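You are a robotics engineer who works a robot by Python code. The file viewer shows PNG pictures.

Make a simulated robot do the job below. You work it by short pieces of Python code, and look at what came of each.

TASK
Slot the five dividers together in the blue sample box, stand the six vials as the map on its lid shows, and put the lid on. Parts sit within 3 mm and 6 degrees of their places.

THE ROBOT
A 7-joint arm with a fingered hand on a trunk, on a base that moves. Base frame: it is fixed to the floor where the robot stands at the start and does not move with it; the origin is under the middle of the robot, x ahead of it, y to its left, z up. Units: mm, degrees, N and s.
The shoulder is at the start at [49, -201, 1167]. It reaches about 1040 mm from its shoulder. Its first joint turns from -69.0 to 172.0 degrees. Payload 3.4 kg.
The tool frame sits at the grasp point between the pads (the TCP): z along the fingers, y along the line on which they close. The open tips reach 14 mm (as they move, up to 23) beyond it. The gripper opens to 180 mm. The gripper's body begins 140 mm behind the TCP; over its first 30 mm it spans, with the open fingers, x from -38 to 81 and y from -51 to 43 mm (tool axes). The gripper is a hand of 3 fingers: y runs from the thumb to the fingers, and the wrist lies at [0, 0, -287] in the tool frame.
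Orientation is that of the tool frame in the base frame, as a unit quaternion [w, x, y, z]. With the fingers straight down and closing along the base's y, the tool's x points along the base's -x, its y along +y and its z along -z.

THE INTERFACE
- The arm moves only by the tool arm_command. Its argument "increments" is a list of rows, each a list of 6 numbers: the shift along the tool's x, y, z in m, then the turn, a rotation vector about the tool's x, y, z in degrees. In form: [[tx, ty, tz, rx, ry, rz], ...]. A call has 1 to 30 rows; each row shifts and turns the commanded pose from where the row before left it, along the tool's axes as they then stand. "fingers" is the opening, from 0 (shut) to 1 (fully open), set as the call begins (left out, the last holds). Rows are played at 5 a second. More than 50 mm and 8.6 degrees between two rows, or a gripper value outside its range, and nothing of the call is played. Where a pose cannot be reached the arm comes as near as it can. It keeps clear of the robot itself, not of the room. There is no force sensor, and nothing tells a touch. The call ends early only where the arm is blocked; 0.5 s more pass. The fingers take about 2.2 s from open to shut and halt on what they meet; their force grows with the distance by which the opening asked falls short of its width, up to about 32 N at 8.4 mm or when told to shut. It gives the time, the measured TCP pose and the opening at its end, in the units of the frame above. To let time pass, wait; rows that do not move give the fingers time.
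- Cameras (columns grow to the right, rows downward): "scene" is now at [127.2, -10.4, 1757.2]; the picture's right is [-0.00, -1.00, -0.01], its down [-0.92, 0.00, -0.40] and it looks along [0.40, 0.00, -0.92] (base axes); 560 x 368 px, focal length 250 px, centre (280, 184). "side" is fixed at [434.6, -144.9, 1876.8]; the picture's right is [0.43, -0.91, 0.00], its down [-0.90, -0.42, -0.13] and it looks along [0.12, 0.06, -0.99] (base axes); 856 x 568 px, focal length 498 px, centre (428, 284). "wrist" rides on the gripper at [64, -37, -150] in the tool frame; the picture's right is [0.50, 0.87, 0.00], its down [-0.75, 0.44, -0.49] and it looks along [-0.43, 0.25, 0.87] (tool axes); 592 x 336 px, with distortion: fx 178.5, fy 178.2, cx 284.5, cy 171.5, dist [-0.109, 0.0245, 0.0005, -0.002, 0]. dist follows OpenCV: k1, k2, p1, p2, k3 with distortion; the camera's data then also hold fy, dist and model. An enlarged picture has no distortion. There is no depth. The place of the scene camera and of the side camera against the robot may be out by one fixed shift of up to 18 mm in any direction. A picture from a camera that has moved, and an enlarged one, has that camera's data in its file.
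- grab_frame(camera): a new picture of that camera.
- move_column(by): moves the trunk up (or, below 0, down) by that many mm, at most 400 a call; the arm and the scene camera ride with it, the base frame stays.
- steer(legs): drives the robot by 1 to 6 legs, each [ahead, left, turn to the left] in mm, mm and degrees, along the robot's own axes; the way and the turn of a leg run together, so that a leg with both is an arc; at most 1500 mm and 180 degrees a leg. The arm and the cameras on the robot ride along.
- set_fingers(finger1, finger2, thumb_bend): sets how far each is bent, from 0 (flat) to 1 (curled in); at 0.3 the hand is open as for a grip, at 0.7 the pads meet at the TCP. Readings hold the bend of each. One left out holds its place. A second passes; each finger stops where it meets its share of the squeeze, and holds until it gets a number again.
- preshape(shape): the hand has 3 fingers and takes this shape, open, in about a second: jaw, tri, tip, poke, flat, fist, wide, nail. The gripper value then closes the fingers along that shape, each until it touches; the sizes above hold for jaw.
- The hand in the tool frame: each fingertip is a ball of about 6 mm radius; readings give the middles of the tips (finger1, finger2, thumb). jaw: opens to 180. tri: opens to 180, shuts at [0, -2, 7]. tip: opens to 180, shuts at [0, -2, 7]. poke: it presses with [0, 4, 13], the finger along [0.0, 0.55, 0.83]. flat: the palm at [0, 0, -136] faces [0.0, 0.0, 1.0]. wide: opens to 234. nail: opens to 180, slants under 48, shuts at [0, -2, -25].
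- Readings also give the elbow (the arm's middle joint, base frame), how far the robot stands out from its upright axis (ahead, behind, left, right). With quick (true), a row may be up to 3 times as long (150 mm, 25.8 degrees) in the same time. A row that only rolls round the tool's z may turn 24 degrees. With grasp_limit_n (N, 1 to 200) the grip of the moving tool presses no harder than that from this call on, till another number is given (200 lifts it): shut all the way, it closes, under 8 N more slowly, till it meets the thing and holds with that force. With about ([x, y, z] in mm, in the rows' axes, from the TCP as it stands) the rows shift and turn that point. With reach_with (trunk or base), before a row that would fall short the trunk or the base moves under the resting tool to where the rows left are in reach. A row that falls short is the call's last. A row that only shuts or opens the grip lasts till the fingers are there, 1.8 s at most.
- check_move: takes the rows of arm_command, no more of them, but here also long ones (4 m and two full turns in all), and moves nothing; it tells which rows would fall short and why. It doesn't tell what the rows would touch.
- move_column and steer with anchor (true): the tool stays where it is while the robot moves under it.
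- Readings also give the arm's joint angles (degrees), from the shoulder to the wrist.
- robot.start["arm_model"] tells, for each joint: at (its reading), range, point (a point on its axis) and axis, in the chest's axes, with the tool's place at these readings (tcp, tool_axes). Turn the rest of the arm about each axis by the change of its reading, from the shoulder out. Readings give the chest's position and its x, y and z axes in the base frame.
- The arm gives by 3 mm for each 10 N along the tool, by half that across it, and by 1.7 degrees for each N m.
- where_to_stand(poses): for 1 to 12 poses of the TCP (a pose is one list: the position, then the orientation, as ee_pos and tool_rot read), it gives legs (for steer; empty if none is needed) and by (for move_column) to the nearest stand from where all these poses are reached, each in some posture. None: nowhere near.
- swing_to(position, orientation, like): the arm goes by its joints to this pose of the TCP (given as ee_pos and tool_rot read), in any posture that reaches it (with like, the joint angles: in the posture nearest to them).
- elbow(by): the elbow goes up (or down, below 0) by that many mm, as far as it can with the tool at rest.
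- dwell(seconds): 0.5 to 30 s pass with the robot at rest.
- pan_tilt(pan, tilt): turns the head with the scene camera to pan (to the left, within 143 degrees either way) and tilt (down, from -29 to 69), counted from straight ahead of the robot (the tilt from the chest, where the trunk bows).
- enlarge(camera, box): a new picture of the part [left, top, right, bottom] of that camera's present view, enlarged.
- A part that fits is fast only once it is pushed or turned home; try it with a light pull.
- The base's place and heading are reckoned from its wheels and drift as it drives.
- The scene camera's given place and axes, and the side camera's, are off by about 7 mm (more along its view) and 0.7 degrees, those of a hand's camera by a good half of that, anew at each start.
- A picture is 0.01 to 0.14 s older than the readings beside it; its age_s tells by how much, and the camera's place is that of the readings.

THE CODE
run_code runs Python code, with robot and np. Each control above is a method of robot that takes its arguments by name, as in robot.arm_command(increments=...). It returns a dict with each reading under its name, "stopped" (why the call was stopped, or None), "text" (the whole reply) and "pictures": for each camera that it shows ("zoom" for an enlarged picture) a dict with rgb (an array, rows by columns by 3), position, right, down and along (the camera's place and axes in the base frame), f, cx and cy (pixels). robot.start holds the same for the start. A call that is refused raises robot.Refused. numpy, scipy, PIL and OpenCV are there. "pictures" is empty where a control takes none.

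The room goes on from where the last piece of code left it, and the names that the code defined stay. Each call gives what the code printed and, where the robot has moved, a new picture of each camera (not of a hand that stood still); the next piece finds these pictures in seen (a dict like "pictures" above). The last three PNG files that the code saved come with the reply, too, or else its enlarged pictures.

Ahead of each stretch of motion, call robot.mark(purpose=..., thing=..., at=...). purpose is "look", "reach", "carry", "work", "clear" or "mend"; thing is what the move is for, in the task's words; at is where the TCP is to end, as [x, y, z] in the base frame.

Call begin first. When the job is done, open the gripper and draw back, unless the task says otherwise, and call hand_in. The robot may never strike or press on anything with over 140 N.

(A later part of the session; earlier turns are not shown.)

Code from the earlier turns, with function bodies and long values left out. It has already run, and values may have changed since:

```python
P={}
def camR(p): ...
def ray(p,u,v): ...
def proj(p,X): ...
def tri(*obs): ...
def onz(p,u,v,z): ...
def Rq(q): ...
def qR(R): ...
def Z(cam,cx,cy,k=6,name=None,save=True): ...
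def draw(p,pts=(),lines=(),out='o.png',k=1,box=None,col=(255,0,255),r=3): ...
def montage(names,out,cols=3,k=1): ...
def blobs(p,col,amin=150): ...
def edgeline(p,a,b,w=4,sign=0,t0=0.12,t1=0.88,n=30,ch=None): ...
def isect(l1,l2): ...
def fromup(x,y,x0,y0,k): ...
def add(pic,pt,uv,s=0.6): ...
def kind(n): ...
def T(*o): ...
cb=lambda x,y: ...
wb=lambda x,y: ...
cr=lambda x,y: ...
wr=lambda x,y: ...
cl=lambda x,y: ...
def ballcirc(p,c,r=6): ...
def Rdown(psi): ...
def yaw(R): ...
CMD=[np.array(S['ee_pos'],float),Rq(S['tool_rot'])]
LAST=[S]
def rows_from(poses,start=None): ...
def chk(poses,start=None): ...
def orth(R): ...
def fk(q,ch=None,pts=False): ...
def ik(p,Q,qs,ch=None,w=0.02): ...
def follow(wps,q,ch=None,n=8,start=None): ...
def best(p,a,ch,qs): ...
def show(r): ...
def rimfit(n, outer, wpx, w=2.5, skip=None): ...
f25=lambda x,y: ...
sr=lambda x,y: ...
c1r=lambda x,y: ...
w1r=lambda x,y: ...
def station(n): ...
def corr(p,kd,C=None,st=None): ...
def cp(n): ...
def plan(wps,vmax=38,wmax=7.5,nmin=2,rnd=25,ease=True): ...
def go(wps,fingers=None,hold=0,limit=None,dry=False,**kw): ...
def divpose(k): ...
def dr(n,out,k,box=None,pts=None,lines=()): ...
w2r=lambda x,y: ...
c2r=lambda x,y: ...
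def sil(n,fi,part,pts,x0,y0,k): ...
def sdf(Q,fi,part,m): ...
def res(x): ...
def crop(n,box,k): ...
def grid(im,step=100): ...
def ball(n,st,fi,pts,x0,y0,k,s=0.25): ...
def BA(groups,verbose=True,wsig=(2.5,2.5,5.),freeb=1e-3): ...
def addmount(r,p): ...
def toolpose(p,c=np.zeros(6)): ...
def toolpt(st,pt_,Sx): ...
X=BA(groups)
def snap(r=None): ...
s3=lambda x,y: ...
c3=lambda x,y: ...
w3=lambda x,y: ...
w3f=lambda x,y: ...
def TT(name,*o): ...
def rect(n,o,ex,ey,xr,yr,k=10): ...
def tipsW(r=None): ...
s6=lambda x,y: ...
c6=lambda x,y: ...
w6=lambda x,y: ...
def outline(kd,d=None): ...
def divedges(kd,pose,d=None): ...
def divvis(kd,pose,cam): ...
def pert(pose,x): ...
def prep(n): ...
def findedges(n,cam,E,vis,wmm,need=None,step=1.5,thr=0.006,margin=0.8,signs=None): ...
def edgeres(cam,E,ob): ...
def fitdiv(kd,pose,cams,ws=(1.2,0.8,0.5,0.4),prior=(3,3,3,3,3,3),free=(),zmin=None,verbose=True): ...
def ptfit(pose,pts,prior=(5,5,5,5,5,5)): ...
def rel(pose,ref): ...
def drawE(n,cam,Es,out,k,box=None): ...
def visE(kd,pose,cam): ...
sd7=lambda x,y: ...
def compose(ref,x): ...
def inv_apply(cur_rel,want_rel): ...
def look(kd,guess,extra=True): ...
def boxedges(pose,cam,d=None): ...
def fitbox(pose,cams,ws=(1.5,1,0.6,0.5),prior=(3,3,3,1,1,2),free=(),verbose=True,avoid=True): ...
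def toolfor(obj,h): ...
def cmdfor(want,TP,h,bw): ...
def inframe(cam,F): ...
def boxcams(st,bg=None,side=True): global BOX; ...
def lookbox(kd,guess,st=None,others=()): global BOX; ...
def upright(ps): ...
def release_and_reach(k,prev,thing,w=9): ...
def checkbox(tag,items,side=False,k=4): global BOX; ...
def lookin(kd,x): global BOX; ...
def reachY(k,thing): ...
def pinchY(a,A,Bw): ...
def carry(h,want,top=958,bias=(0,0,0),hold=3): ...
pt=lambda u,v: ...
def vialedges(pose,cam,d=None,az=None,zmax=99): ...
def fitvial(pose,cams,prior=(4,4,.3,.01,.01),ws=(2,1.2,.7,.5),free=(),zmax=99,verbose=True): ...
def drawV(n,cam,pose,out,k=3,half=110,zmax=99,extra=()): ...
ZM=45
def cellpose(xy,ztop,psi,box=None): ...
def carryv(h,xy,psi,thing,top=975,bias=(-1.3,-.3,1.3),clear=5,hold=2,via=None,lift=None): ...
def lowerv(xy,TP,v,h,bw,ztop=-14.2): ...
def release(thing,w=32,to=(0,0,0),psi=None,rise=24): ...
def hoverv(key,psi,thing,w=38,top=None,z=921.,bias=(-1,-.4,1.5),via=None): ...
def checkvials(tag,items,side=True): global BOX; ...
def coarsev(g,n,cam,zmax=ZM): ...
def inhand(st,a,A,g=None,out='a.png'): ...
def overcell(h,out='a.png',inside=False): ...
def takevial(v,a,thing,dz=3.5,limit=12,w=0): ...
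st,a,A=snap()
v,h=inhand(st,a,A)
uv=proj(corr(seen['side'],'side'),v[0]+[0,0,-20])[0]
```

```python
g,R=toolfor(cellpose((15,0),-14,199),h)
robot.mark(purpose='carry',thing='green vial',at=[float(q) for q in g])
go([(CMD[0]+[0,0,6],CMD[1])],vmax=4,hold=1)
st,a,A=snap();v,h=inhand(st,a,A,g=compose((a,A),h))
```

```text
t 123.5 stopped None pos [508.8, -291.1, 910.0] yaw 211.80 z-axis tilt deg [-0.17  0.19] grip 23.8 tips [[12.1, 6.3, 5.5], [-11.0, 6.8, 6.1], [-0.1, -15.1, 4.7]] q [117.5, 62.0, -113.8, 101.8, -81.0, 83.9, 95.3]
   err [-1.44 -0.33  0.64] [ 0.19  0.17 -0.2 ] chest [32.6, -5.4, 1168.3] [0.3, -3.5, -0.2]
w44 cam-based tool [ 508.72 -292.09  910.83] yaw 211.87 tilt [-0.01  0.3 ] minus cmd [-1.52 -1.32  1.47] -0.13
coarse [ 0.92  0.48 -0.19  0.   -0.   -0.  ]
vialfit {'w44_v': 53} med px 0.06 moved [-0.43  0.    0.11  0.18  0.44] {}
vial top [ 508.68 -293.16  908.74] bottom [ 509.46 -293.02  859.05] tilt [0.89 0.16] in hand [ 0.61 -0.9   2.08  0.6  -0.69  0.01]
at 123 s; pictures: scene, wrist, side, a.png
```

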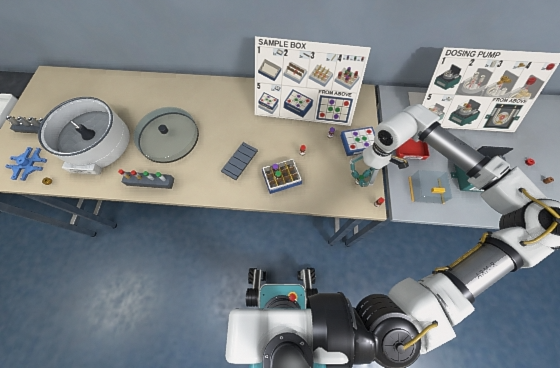

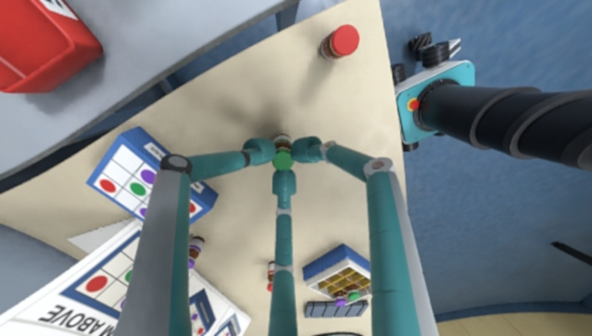

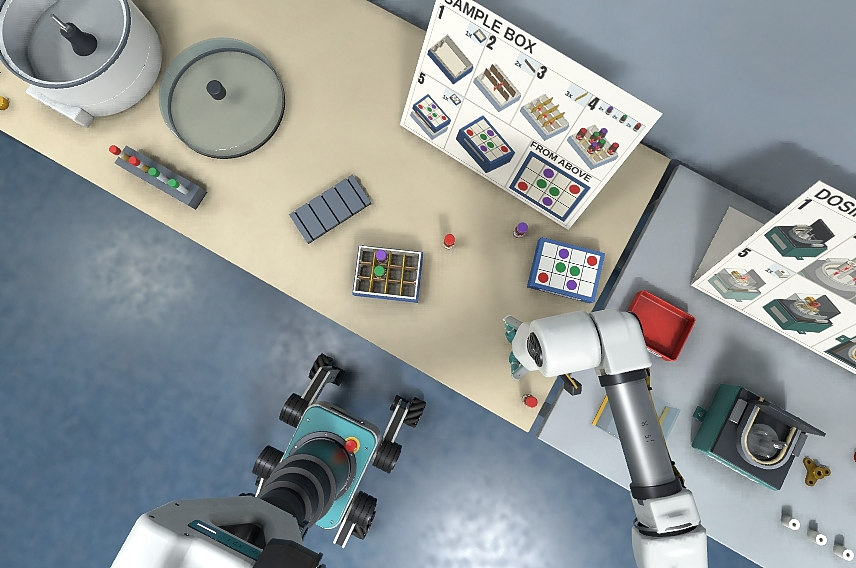

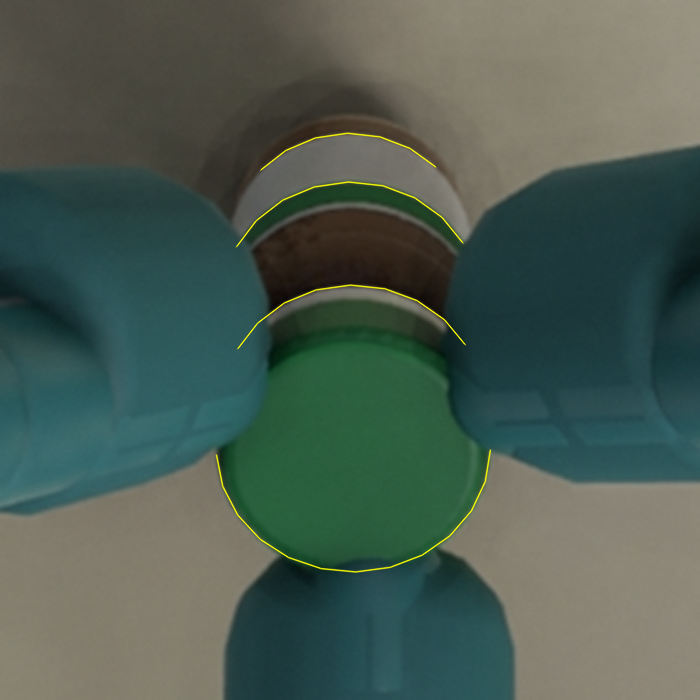

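```python
carryv(h,(15,0),199,'green vial',top=968,bias=(-1.6,-.5,1.8),lift=950)
st,TP,v,h,bw,bs=overcell(h)
```

```text
t 126.8 stopped None pos [536.1, -8.4, 947.6] yaw 199.12 z-axis tilt deg [-0.75  0.34] grip 23.6 tips [[9.7, 7.1, 5.0], [-11.0, 6.8, 6.1], [-0.8, -15.1, 5.9]] q [116.6, 24.2, -109.4, 89.6, -70.0, 80.2, 131.2]
   err [-1.15  0.71  2.15] [-0.  -0.1  0.1] chest [33.5, -2.8, 1166.8] [0.3, -3.5, -0.2]
w45 cam-based tool [533.77  -9.34 946.57] yaw 199.20 tilt [-0.73  0.38] minus cmd [-3.48 -0.23  1.13] 0.19
coarse [ 0.9  -0.52 -1.02  0.   -1.6   1.6 ]
vialfit {'w45_v': 51} med px 0.11 moved [-0.17 -0.03 -0.36 -0.58  0.71] {}
boxfit {'sc45_b': 408} med px 0.14 moved [-0.02  0.05  0.    0.   -0.    0.  ] {}
boxfit {'w45_b': 366} med px 0.15 moved [ 0.87  1.45  1.07  0.08 -0.01  0.04] {}
in hand [-0.09 -1.95  1.71 -1.58  1.62  0.01] 
in box: top [ 14.33  -0.62 -55.45] bottom [12.47  1.36 -5.83] lean [-2.14  2.29]
at 127 s; pictures: scene, wrist, side, c.png, a.png, b.png
```

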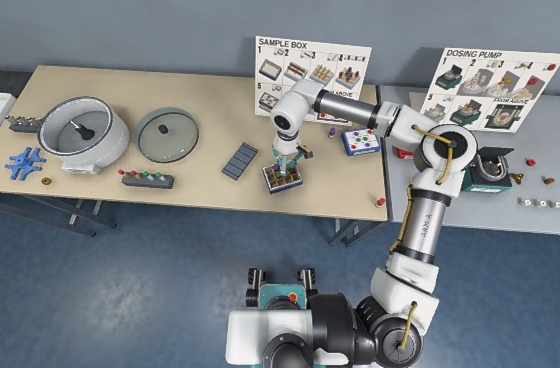

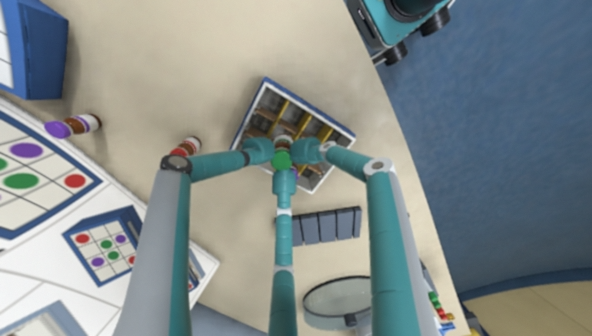

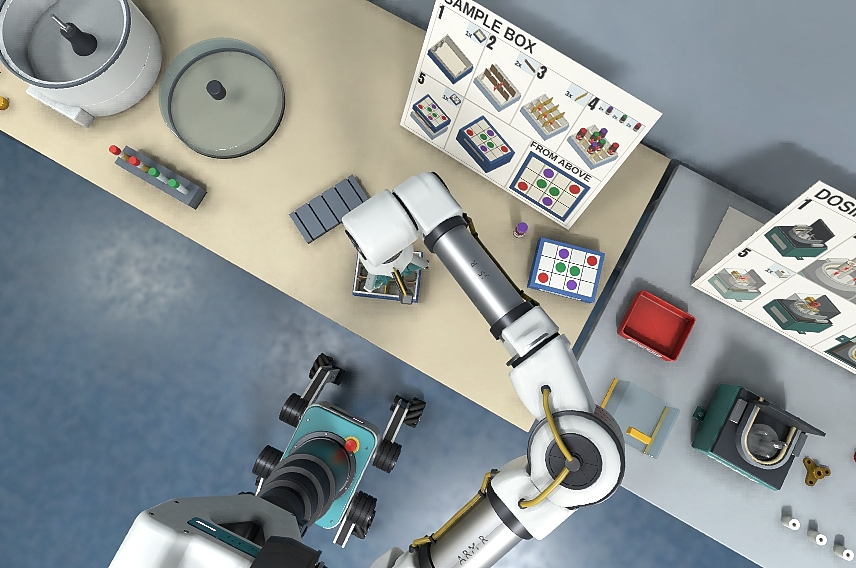

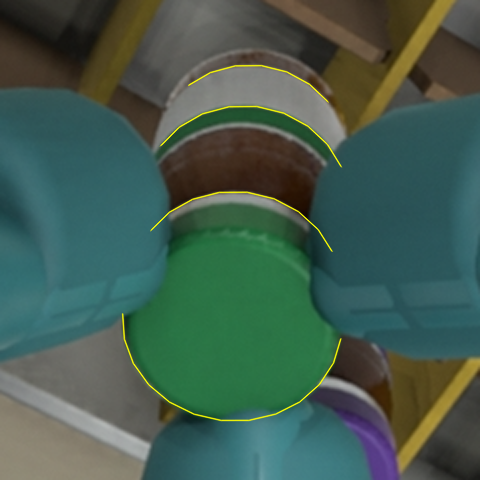

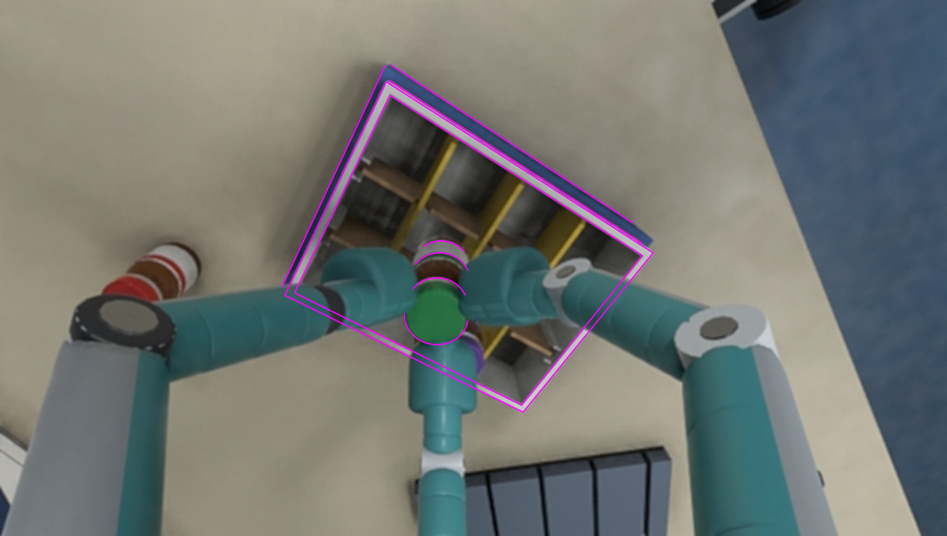

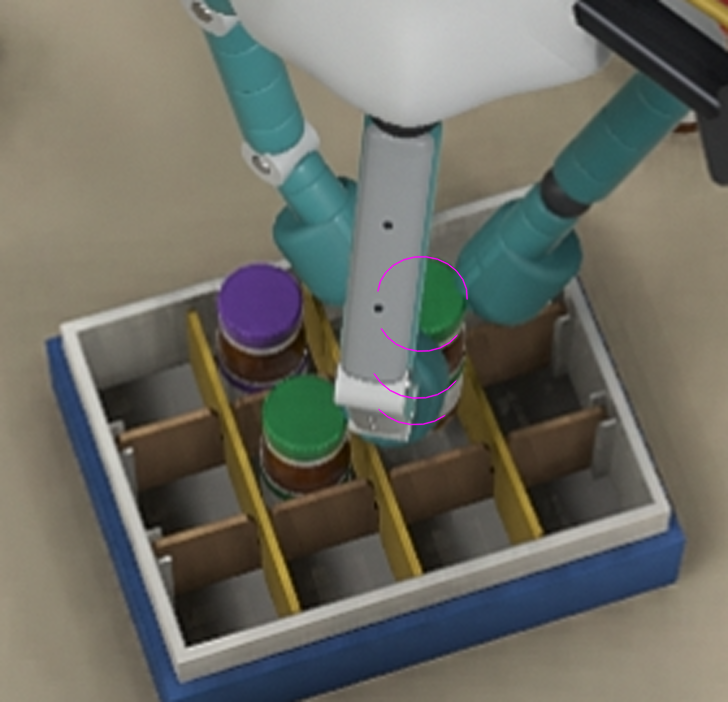

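```python
lowerv((15.3,-0.2),TP,v,h,bw,ztop=-13.8)
st,TP,v,h,bw,bs=overcell(h,inside=True)
```

```text
t 128.8 stopped None pos [535.1, -8.8, 905.5] yaw 199.24 z-axis tilt deg [ 1.77 -0.86] grip 23.0 tips [[10.3, 6.2, 4.7], [-11.0, 6.8, 6.1], [-0.8, -15.1, 5.9]] q [114.5, 23.6, -111.5, 92.1, -75.0, 76.4, 134.6]
   err [-2.03  1.3   1.79] [0.13 0.16 0.18] chest [33.1, -3.0, 1166.9] [0.3, -3.5, -0.2]
w46 cam-based tool [535.63  -9.62 908.1 ] yaw 199.21 tilt [ 1.76 -0.85] minus cmd [-1.5   0.48  4.39] 0.14
vialfit {'w46_v': 35} med px 0.26 moved [-0.04  0.27  0.08  0.73 -0.15] {}
boxfit {'sc46_b': 396} med px 0.14 moved [ 0.01 -0.11  0.    0.   -0.   -0.02] {}
boxfit {'w46_b': 387} med px 0.08 moved [ 0.12 -0.44 -0.91  0.21 -0.19 -0.02] {}
in hand [-0.13 -1.68  1.79 -0.85  1.47 -0.  ] 
in box: top [ 15.66  -0.29 -15.04] bottom [16.28 -0.03 34.66] lean [0.72 0.3 ]
at 129 s; pictures: scene, wrist, side, c.png, a.png, b.png
```

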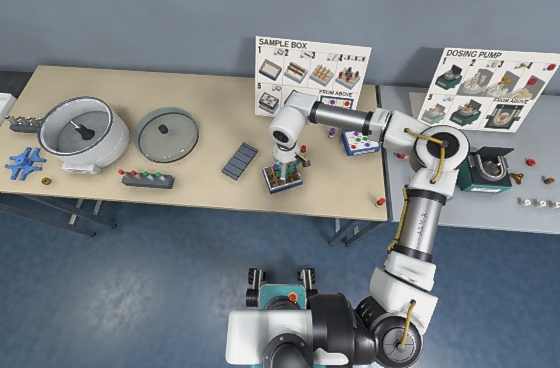

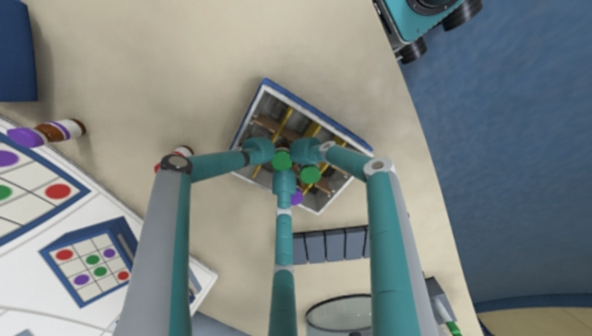

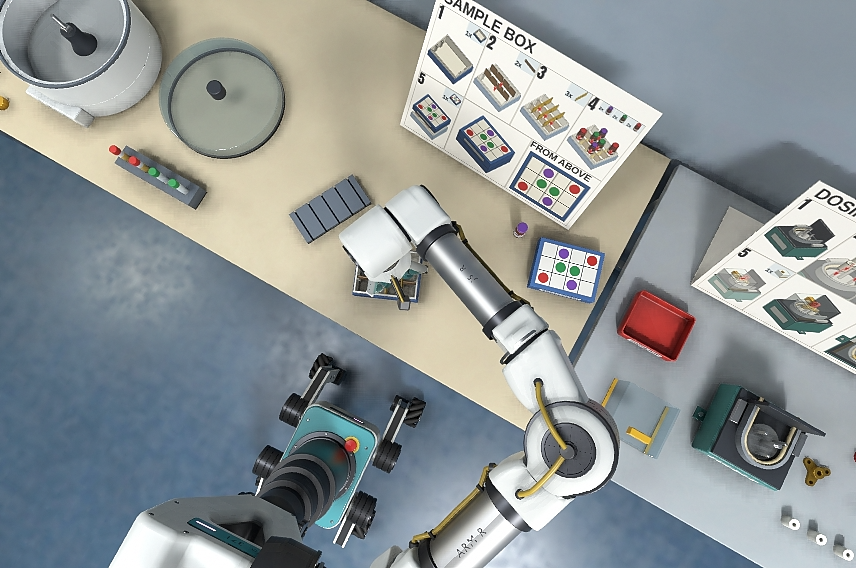

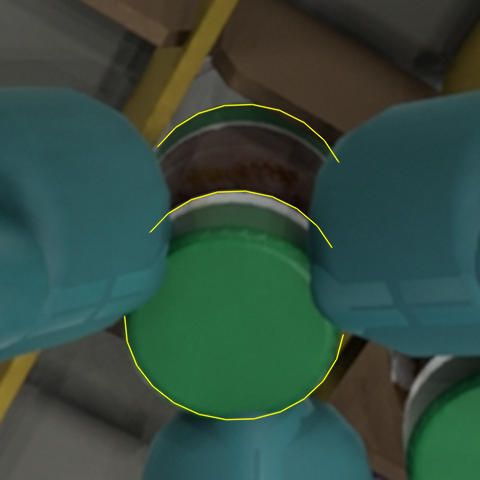

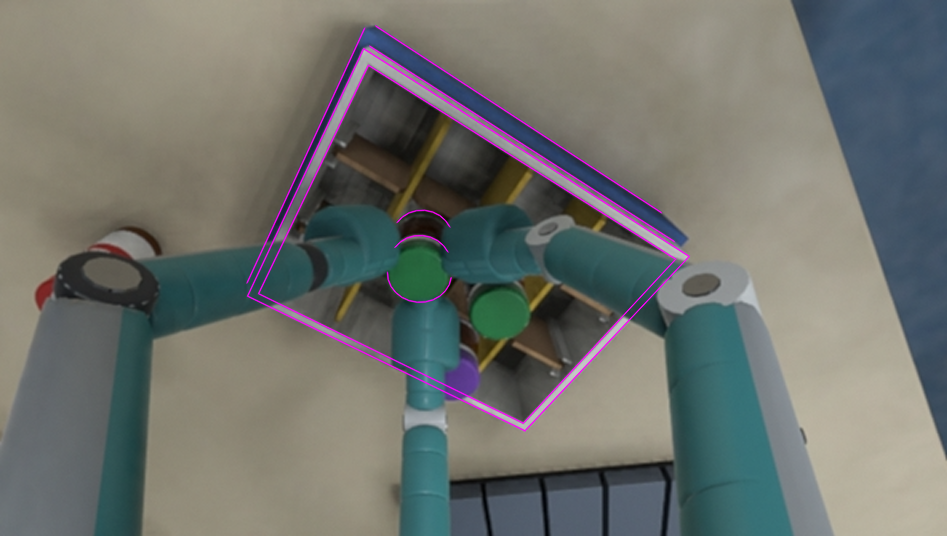

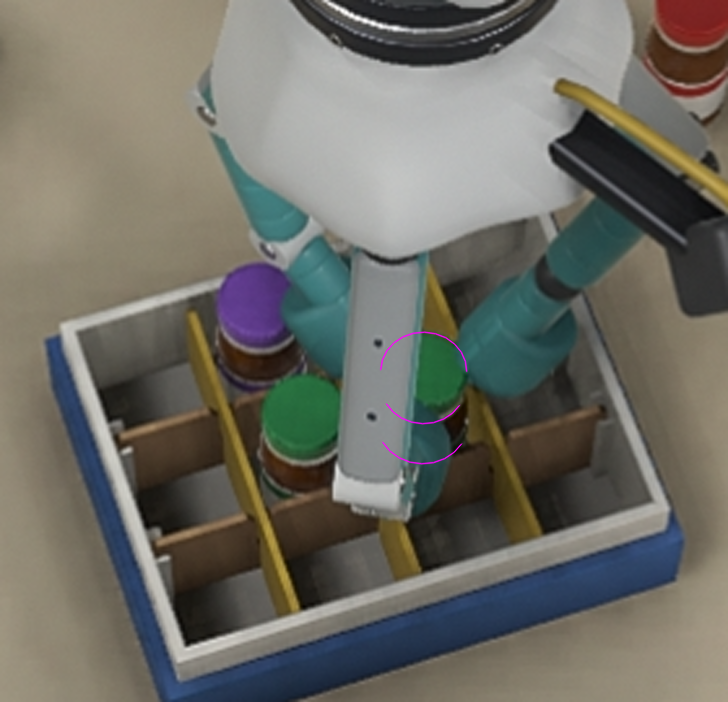

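```python
P['sd46_f']=robot.grab_frame(camera='side')['pictures']['side'];P['sc46_f']=robot.grab_frame(camera='scene')['pictures']['scene']
fl=onz(cp('sd46_f'),402,125,851);fr=onz(cp('sd46_f'),566,228,851);print(fl,fr,onz(cp('sc46_f'),255,114,851))
tr,res=T(('sd46_f',(661,113)),('sc46_f',(370,48)));print(tr,res)
u=(fr-fl)/np.linalg.norm(fr-fl);nrm=np.array([-u[1],u[0],0]);print(nrm,'top back',(tr-fr)@nrm,'P2 dist',(fr-X['vP2'])@nrm,'lid dist',(fr-np.array([690.2,-319.8,0]))@nrm)
CARD=(fl,fr,tr)
q=np.array(LAST[0]['joint angles']);ch=(np.array(LAST[0]['chest position']),orth(np.array(LAST[0]['chest axes']).T))
for p,psi in[(np.r_[X['vP2'][:2],903],225),(np.r_[X['vR2'][:2],903],215)]:
    qq,e=ik(p,Rdown(psi),q,ch);print(qq,e,fk(qq,ch,True)[2][[3,5]])
```

```text
[835.85 119.23 851.  ] [ 777.6  -288.61  851.  ] [841.38 123.63 851.  ]
[ 926.47 -311.23 1111.86] [0.6, 0.6]
[ 0.99 -0.14  0.  ] top back 150.56857731485732 P2 dist 63.972463719898194 lid dist 82.11629670743466
[ 105.98   27.92 -111.01   49.38  -72.37   83.86   63.84] 0.017825110312235732 [[ 401.59 -350.58 1218.55]
 [ 725.31 -202.35 1190.17]]
[ 119.62   81.04 -112.69  113.69  -86.16   89.33   86.91] 0.009453069056771585 [[ 137.75 -572.52 1192.21]
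 [ 421.16 -355.58 1190.17]]
at 129 s; pictures: none, as the robot has not moved
```

```python
release('green vial',32,to=(3,-3,3),psi=200,rise=27)
st,a,A,v=hoverv('vP2',222,'purple vial',top=950,bias=(-1.6,-.3,1.5))
checkvials('47',[(-15,-30),(-15,0),(15,0)],side=True)
```

```text
t 132.1 stopped None pos [539.4, -11.3, 932.7] yaw 200.15 z-axis tilt deg [-0.15  0.21] grip 32.4 tips [[20.3, 11.7, 6.5], [-19.0, 10.6, 8.0], [-0.4, -23.0, 7.2]] q [115.5, 24.6, -109.6, 89.9, -71.7, 79.4, 130.4]
   err [-0.73  1.8  -1.01] [0.21 0.15 0.15] chest [33.5, -3.0, 1166.8] [0.3, -3.5, -0.2]
t 134.5 stopped None pos [725.3, -202.3, 920.7] yaw 222.09 z-axis tilt deg [ 0.04 -0.11] grip 37.8 tips [[21.8, 13.0, 6.9], [-21.4, 12.5, 8.0], [0.2, -25.0, 7.3]] q [107.8, 27.4, -110.4, 49.9, -72.6, 85.9, 67.8]
   err [-1.59 -0.19 -0.3 ] [-0.11 -0.04  0.09] chest [35.0, -3.4, 1165.7] [0.3, -3.5, -0.2]
w47 cam-based tool [ 725.44 -202.92  922.39] yaw 222.13 tilt [-0. -0.] minus cmd [-1.45 -0.8   1.39] 0.13
vialfit {'w47_v': 68} med px 0.11 moved [ 0.38  0.02 -0.87  0.   -0.  ] {}
vial [ 725.   -202.65  901.37] minus hand [ -0.44   0.26 -21.02]
(-15, -30) top [-15.72 -31.14 -13.91] off [-0.72 -1.14]
(-15, 0) top [-14.92   0.66 -13.47] off [0.08 0.66]
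(15, 0) top [ 15.9    0.19 -13.82] off [0.9  0.19]
box [530.54   3.54 890.46] 288.7923404442381
at 134 s; pictures: scene, wrist, side, a.png, b.png, c.png
```

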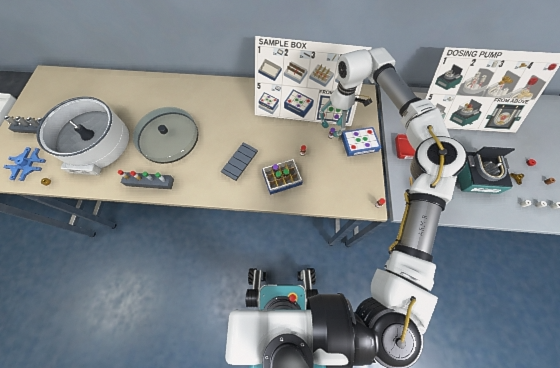

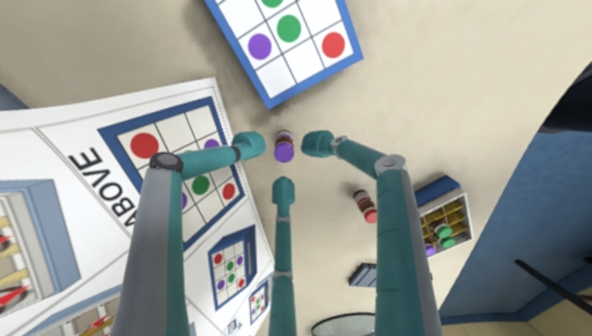

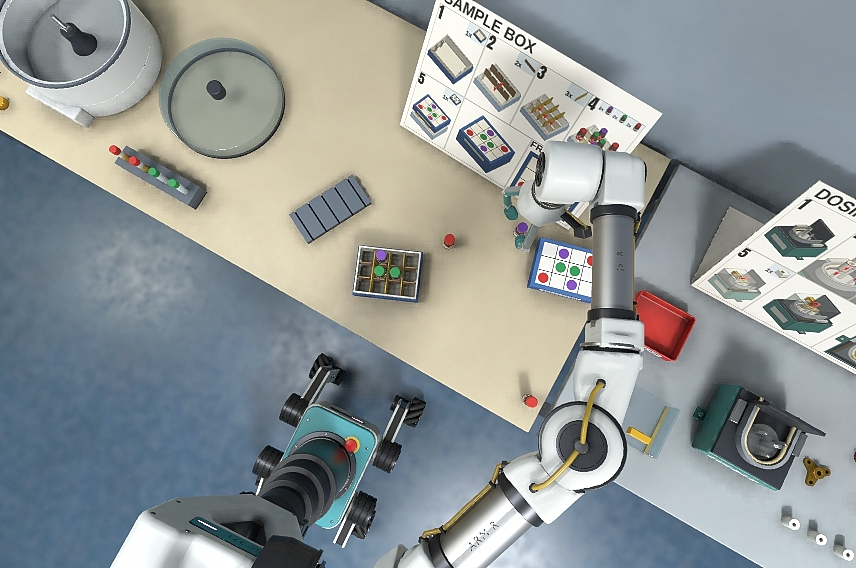

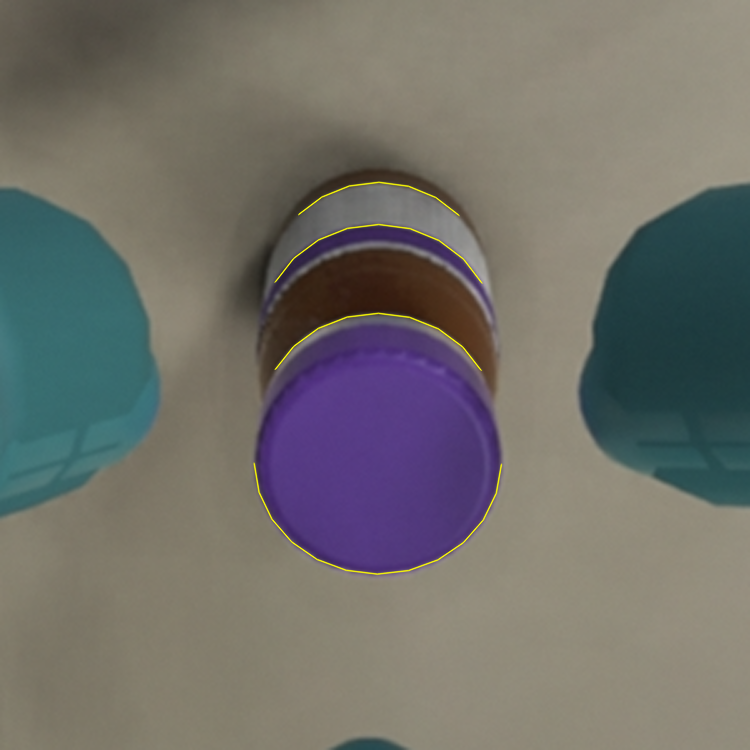

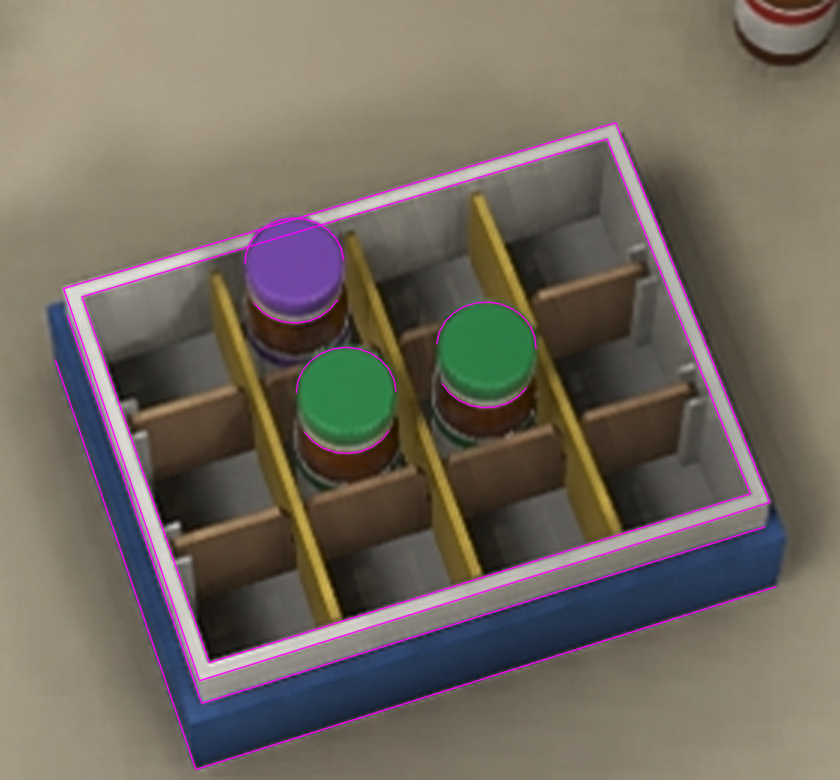

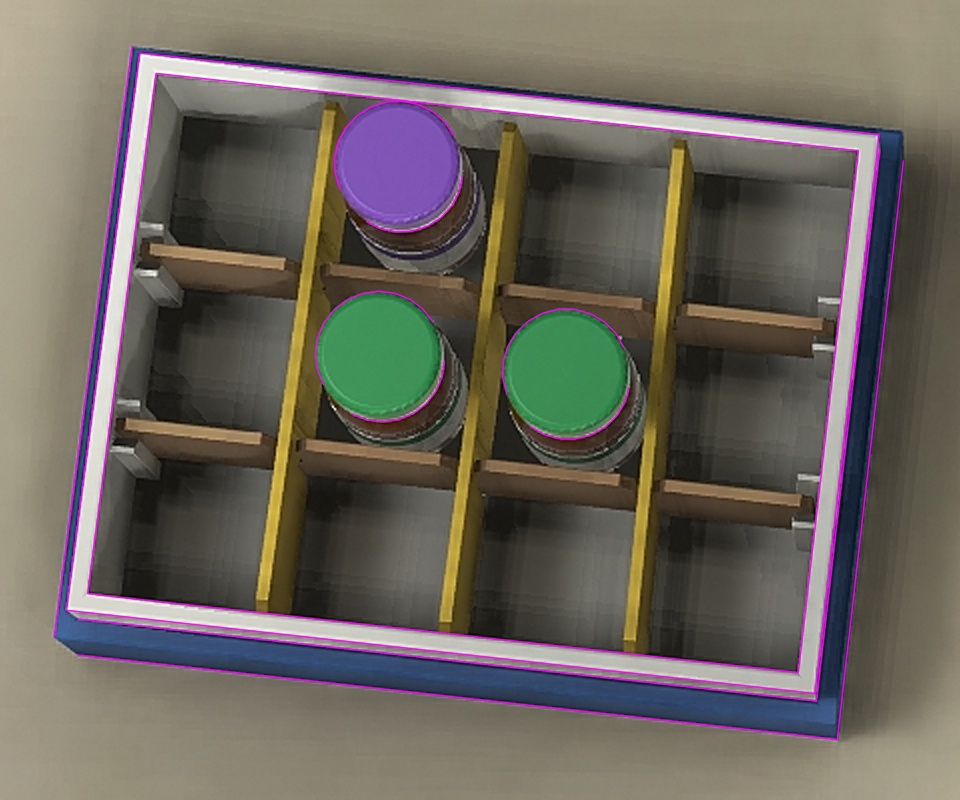

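```python
takevial(v[0],a,'purple vial',dz=2.8,limit=10,w=0)
st,a,A=snap();v,h=inhand(st,a,A)
```

```text
t 135.6 stopped None pos [726.7, -203.0, 902.2] yaw 221.94 z-axis tilt deg [ 0.08 -0.21] grip 37.8 tips [[21.8, 13.0, 6.9], [-21.4, 12.5, 8.0], [0.2, -25.0, 7.3]] q [106.4, 27.7, -110.5, 50.3, -73.1, 84.3, 68.1]
   err [ 0.25 -1.15 -0.58] [-0.21 -0.08 -0.06] chest [35.0, -3.3, 1165.7] [0.3, -3.5, -0.2]
t 137.1 stopped None pos [726.7, -202.9, 902.2] yaw 221.94 z-axis tilt deg [ 0.08 -0.21] grip 19.4 tips [[11.8, 7.2, 7.0], [-10.5, 6.3, 6.9], [0.3, -14.9, 5.3]] q [106.4, 27.6, -110.5, 50.3, -73.1, 84.3, 68.1]
   err [ 0.25 -1.05 -0.58] [-0.21 -0.08 -0.06] chest [34.9, -3.3, 1165.7] [0.3, -3.5, -0.2]
w48 cam-based tool [ 725.56 -202.48  903.3 ] yaw 222.02 tilt [ 0.03 -0.09] minus cmd [-0.89 -0.63  0.52] 0.02
coarse [ 0.96  0.81 -0.85 -1.    0.8  -0.  ]
vialfit {'w48_v': 53} med px 0.07 moved [-0.2  -0.14  0.53 -0.59 -0.04] {}
vial top [ 725.78 -203.63  902.77] bottom [ 725.95 -203.81  853.07] tilt [ 0.2  -0.21] in hand [ 0.61 -1.    0.53  0.21 -0.04 -0.  ]
at 137 s; pictures: scene, wrist, side, a.png
```

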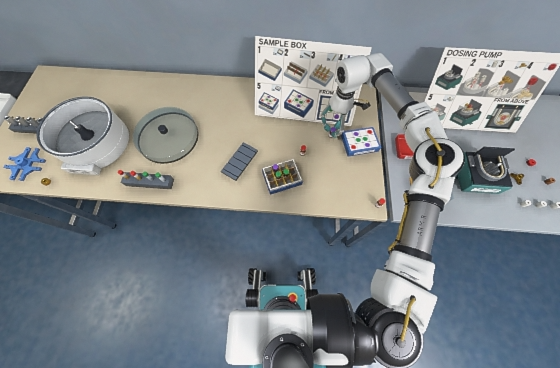

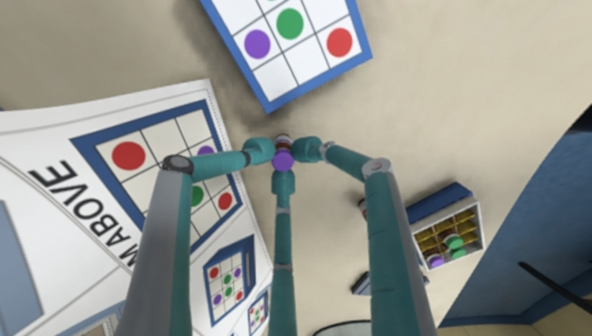

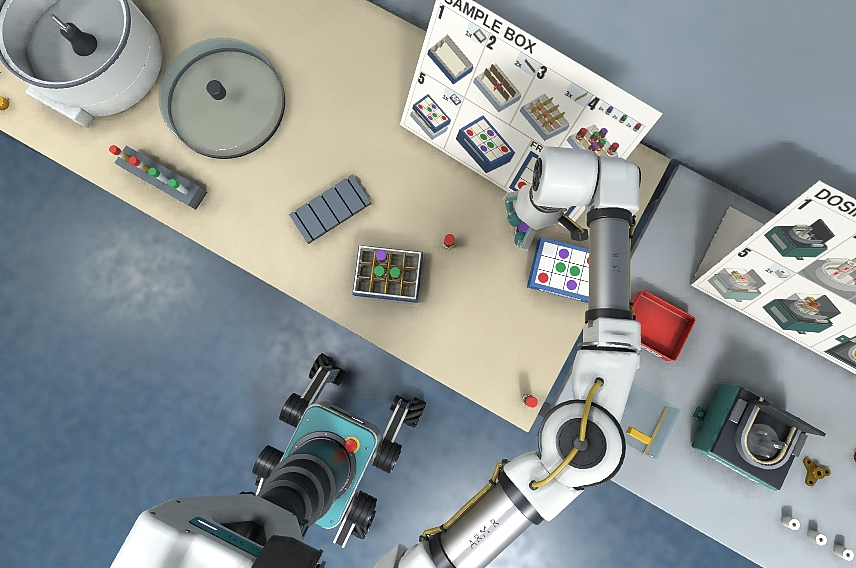

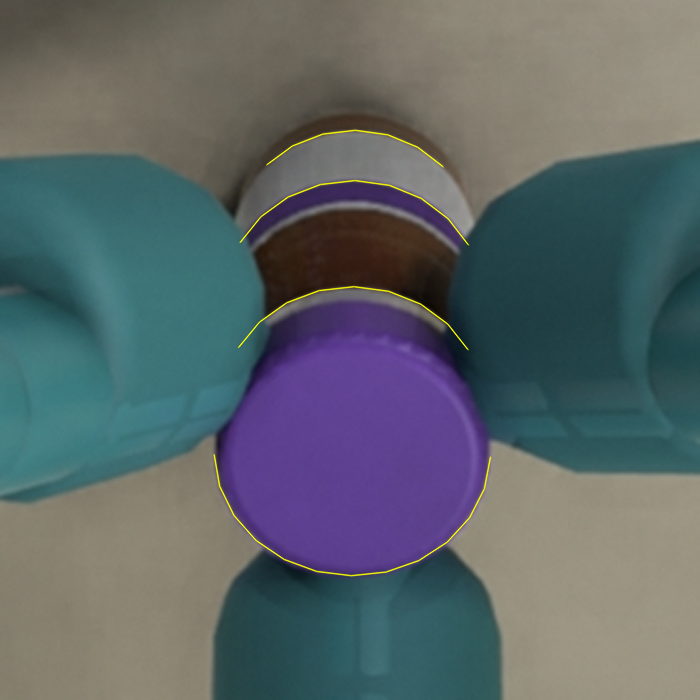

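```python
carryv(h,(15,30),229,'purple vial',top=972,bias=(-1.6,-.2,1.8),lift=960)
st,TP,v,h,bw,bs=overcell(h)
```

```text
t 140.5 stopped None pos [508.3, -19.3, 944.2] yaw 228.93 z-axis tilt deg [-0.29  0.37] grip 19.5 tips [[11.8, 7.2, 7.0], [-10.5, 6.3, 6.9], [0.3, -14.9, 5.3]] q [116.3, 27.4, -107.6, 96.3, -72.3, 80.5, 105.6]
   err [ 0.08 -0.29  0.3 ] [ 0.26  0.11 -0.07] chest [32.6, -4.0, 1166.3] [0.3, -3.5, -0.2]
w49 cam-based tool [506.06 -19.06 945.03] yaw 228.98 tilt [-0.37  0.33] minus cmd [-2.16 -0.04  1.13] -0.02
coarse [ 0.94  0.81 -0.35 -1.   -0.   -0.8 ]
vialfit {'w49_v': 48} med px 0.08 moved [-0.04 -0.02 -0.76  0.03  0.46] {}
boxfit {'sc49_b': 376} med px 0.12 moved [-0.05 -0.15  0.    0.   -0.   -0.05] {}
boxfit {'w49_b': 324} med px 0.20 moved [-0.18  0.84 -0.2   0.01  0.03  0.11] {}
in hand [ 1.4  -1.36 -1.23  0.24 -0.38 -0.  ] 
in box: top [ 15.68  30.26 -55.59] bottom [15.29 30.09 -5.89] lean [-0.44 -0.19]
at 141 s; pictures: scene, wrist, side, c.png, a.png, b.png
```

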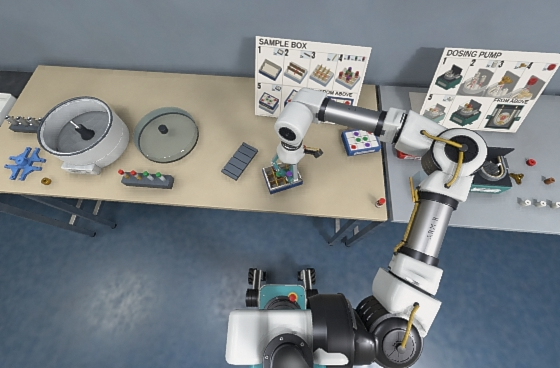

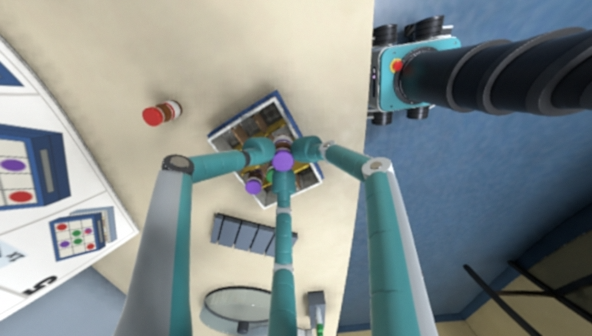

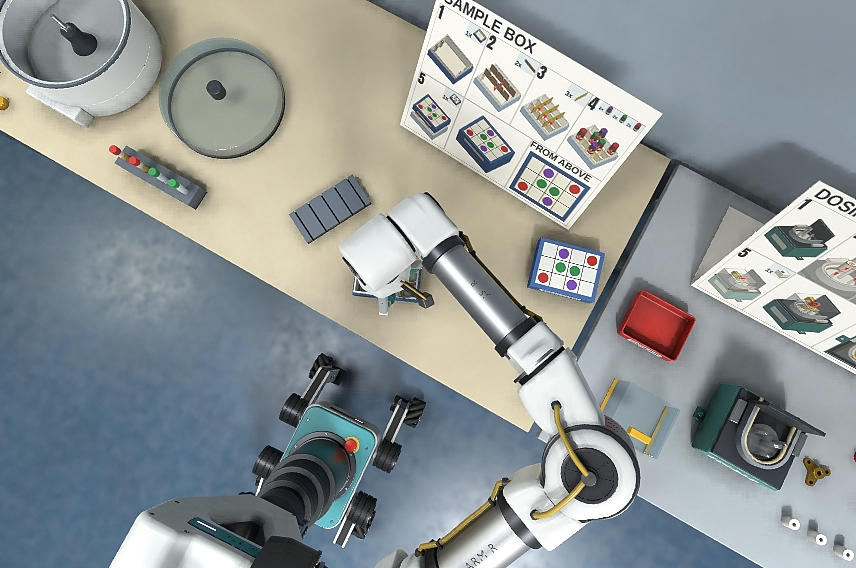

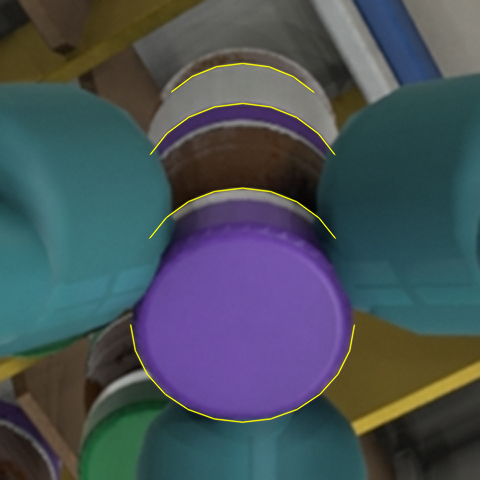

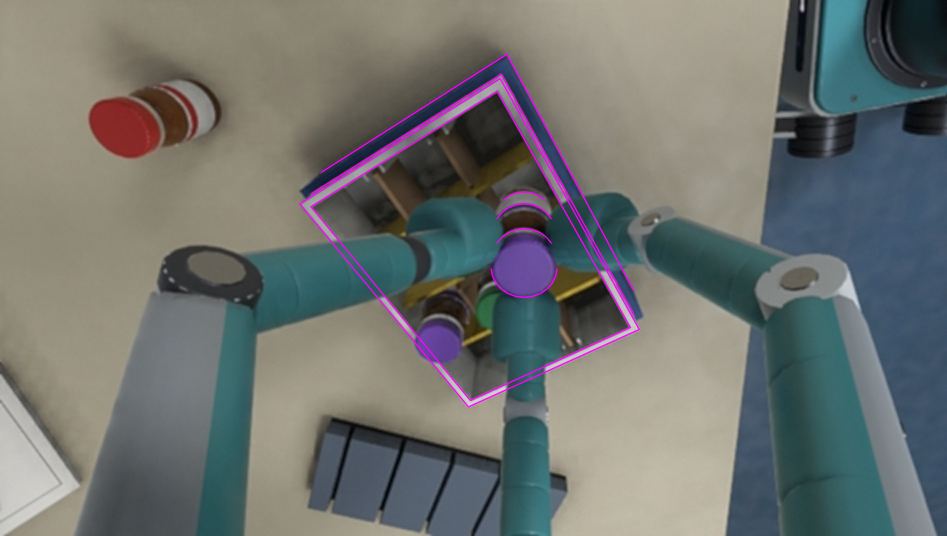

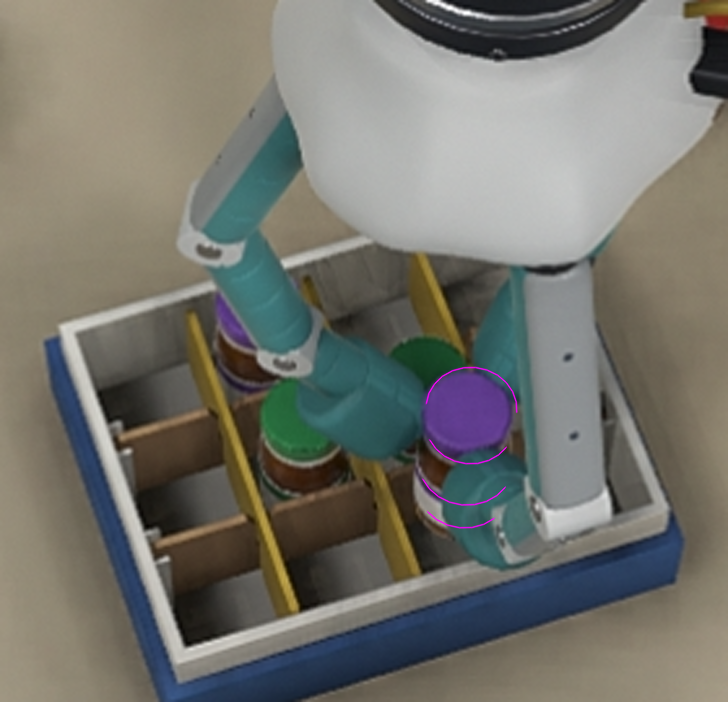

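```python
lowerv((15.3,30.1),TP,v,h,bw,ztop=-14.8)
st,TP,v,h,bw,bs=overcell(h,inside=True)
```

```text
t 142.4 stopped None pos [507.6, -18.8, 904.6] yaw 228.93 z-axis tilt deg [-0.37 -0.29] grip 19.5 tips [[11.8, 7.2, 7.0], [-10.5, 6.3, 6.9], [0.3, -14.9, 5.3]] q [113.2, 26.4, -109.3, 96.3, -75.3, 78.1, 106.6]
   err [-0.66 -0.17  1.51] [ 0.06  0.13 -0.07] chest [32.2, -4.1, 1166.4] [0.4, -3.5, -0.2]
w50 cam-based tool [506.68 -19.23 904.19] yaw 229.04 tilt [-0.33 -0.43] minus cmd [-1.58 -0.6   1.09] 0.04
vialfit {'w50_v': 35} med px 0.16 moved [-0.25  0.01  0.38 -0.51  0.14] {}
boxfit {'sc50_b': 332} med px 0.14 moved [-0.14 -0.08  0.    0.   -0.   -0.  ] {}
boxfit {'w50_b': 356} med px 0.18 moved [0.12 0.94 1.13 0.01 0.14 0.03] {}
in hand [ 1.15 -1.35 -0.85 -0.27 -0.24 -0.  ] 
in box: top [ 15.68  29.35 -15.68] bottom [15.52 29.7  34.02] lean [-0.18  0.4 ]
at 142 s; pictures: scene, wrist, side, c.png, a.png, b.png
```

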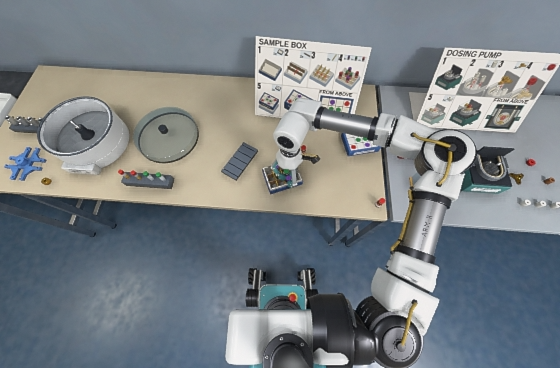

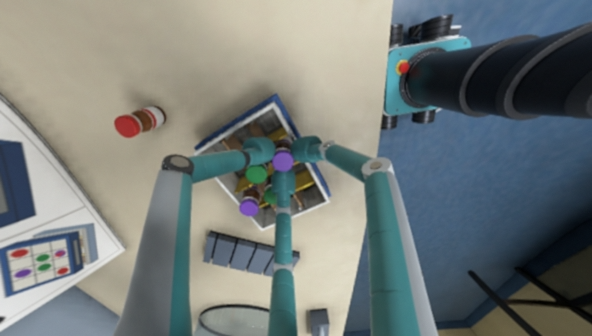

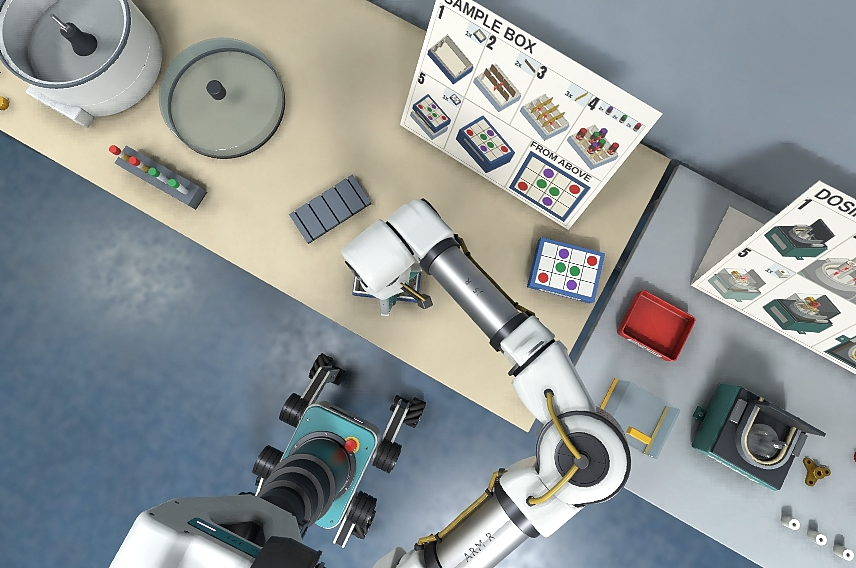

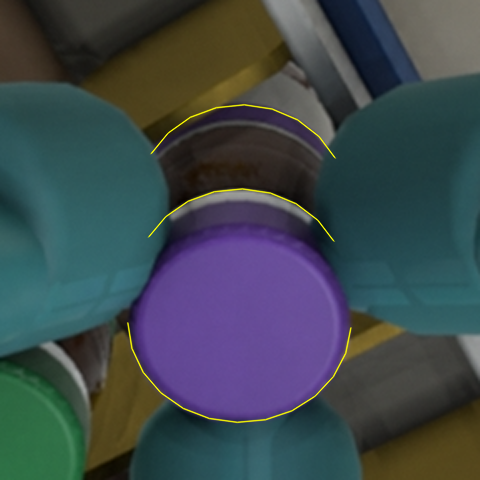

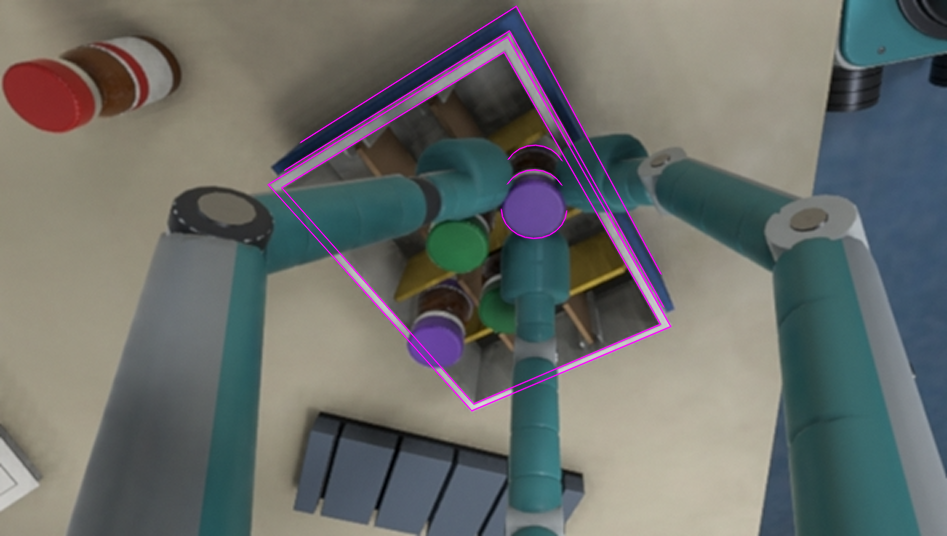

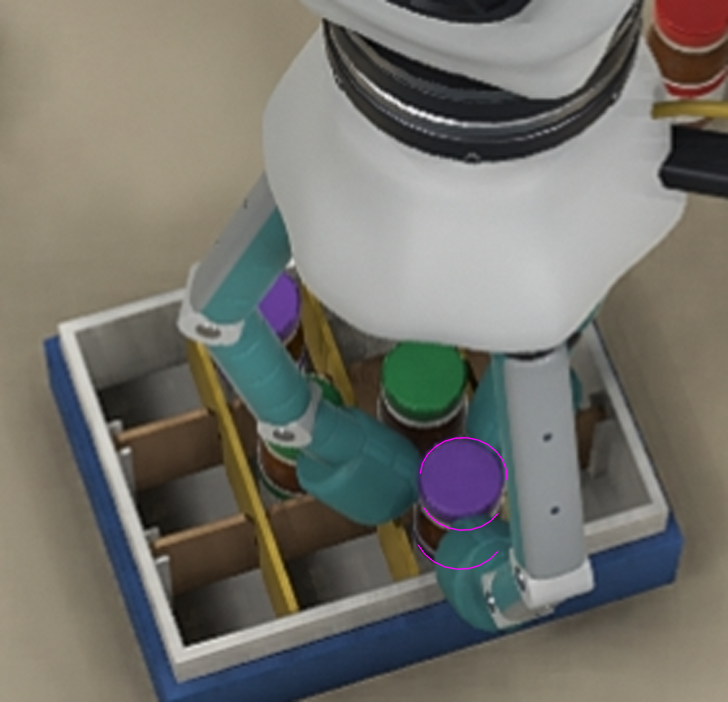

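```python
release('purple vial',31,to=(-1,-4,3),psi=228,rise=26)
st,a,A,v=hoverv('vR2',218,'red vial',top=948,bias=(-1.6,-.3,1.5))
checkvials('51',[(-15,-30),(-15,0),(15,0),(15,30)],side=True)
```

```text
t 145.1 stopped None pos [506.0, -22.2, 931.3] yaw 228.05 z-axis tilt deg [0.1  0.05] grip 31.3 tips [[19.2, 11.3, 6.8], [-18.9, 11.4, 7.1], [0.9, -21.6, 7.1]] q [115.3, 27.8, -107.9, 97.1, -73.8, 79.7, 107.2]
   err [-1.26  0.43 -0.79] [ 0.05 -0.1   0.05] chest [32.4, -4.2, 1166.3] [0.3, -3.5, -0.2]
t 148.0 stopped None pos [421.3, -356.0, 920.5] yaw 218.07 z-axis tilt deg [ 0.04 -0.11] grip 38.3 tips [[21.9, 13.5, 7.5], [-21.5, 12.7, 7.5], [-0.1, -25.4, 6.5]] q [123.6, 79.7, -113.7, 114.4, -84.5, 91.6, 85.8]
   err [-1.41 -0.64 -0.5 ] [-0.11 -0.04  0.07] chest [32.1, -6.8, 1166.7] [0.3, -3.5, -0.2]
w51 cam-based tool [ 419.64 -356.71  921.64] yaw 218.07 tilt [ 0.09 -0.08] minus cmd [-3.07 -1.36  0.64] 0.07
vialfit {'w51_v': 68} med px 0.13 moved [ 0.24  0.06  0.28  0.   -0.  ] {}
vial [ 420.89 -355.75  900.22] minus hand [  1.25   0.96 -21.43]
(-15, -30) top [-15.73 -31.12 -13.99] off [-0.73 -1.12]
(-15, 0) top [-15.63  -0.21 -13.9 ] off [-0.63 -0.21]
(15, 0) top [ 15.88   0.16 -13.99] off [0.88 0.16]
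(15, 30) top [ 15.22  28.59 -14.35] off [ 0.22 -1.41]
box [529.16   3.26 890.46] 288.454848993899
at 148 s; pictures: scene, wrist, side, a.png, b.png, c.png
```

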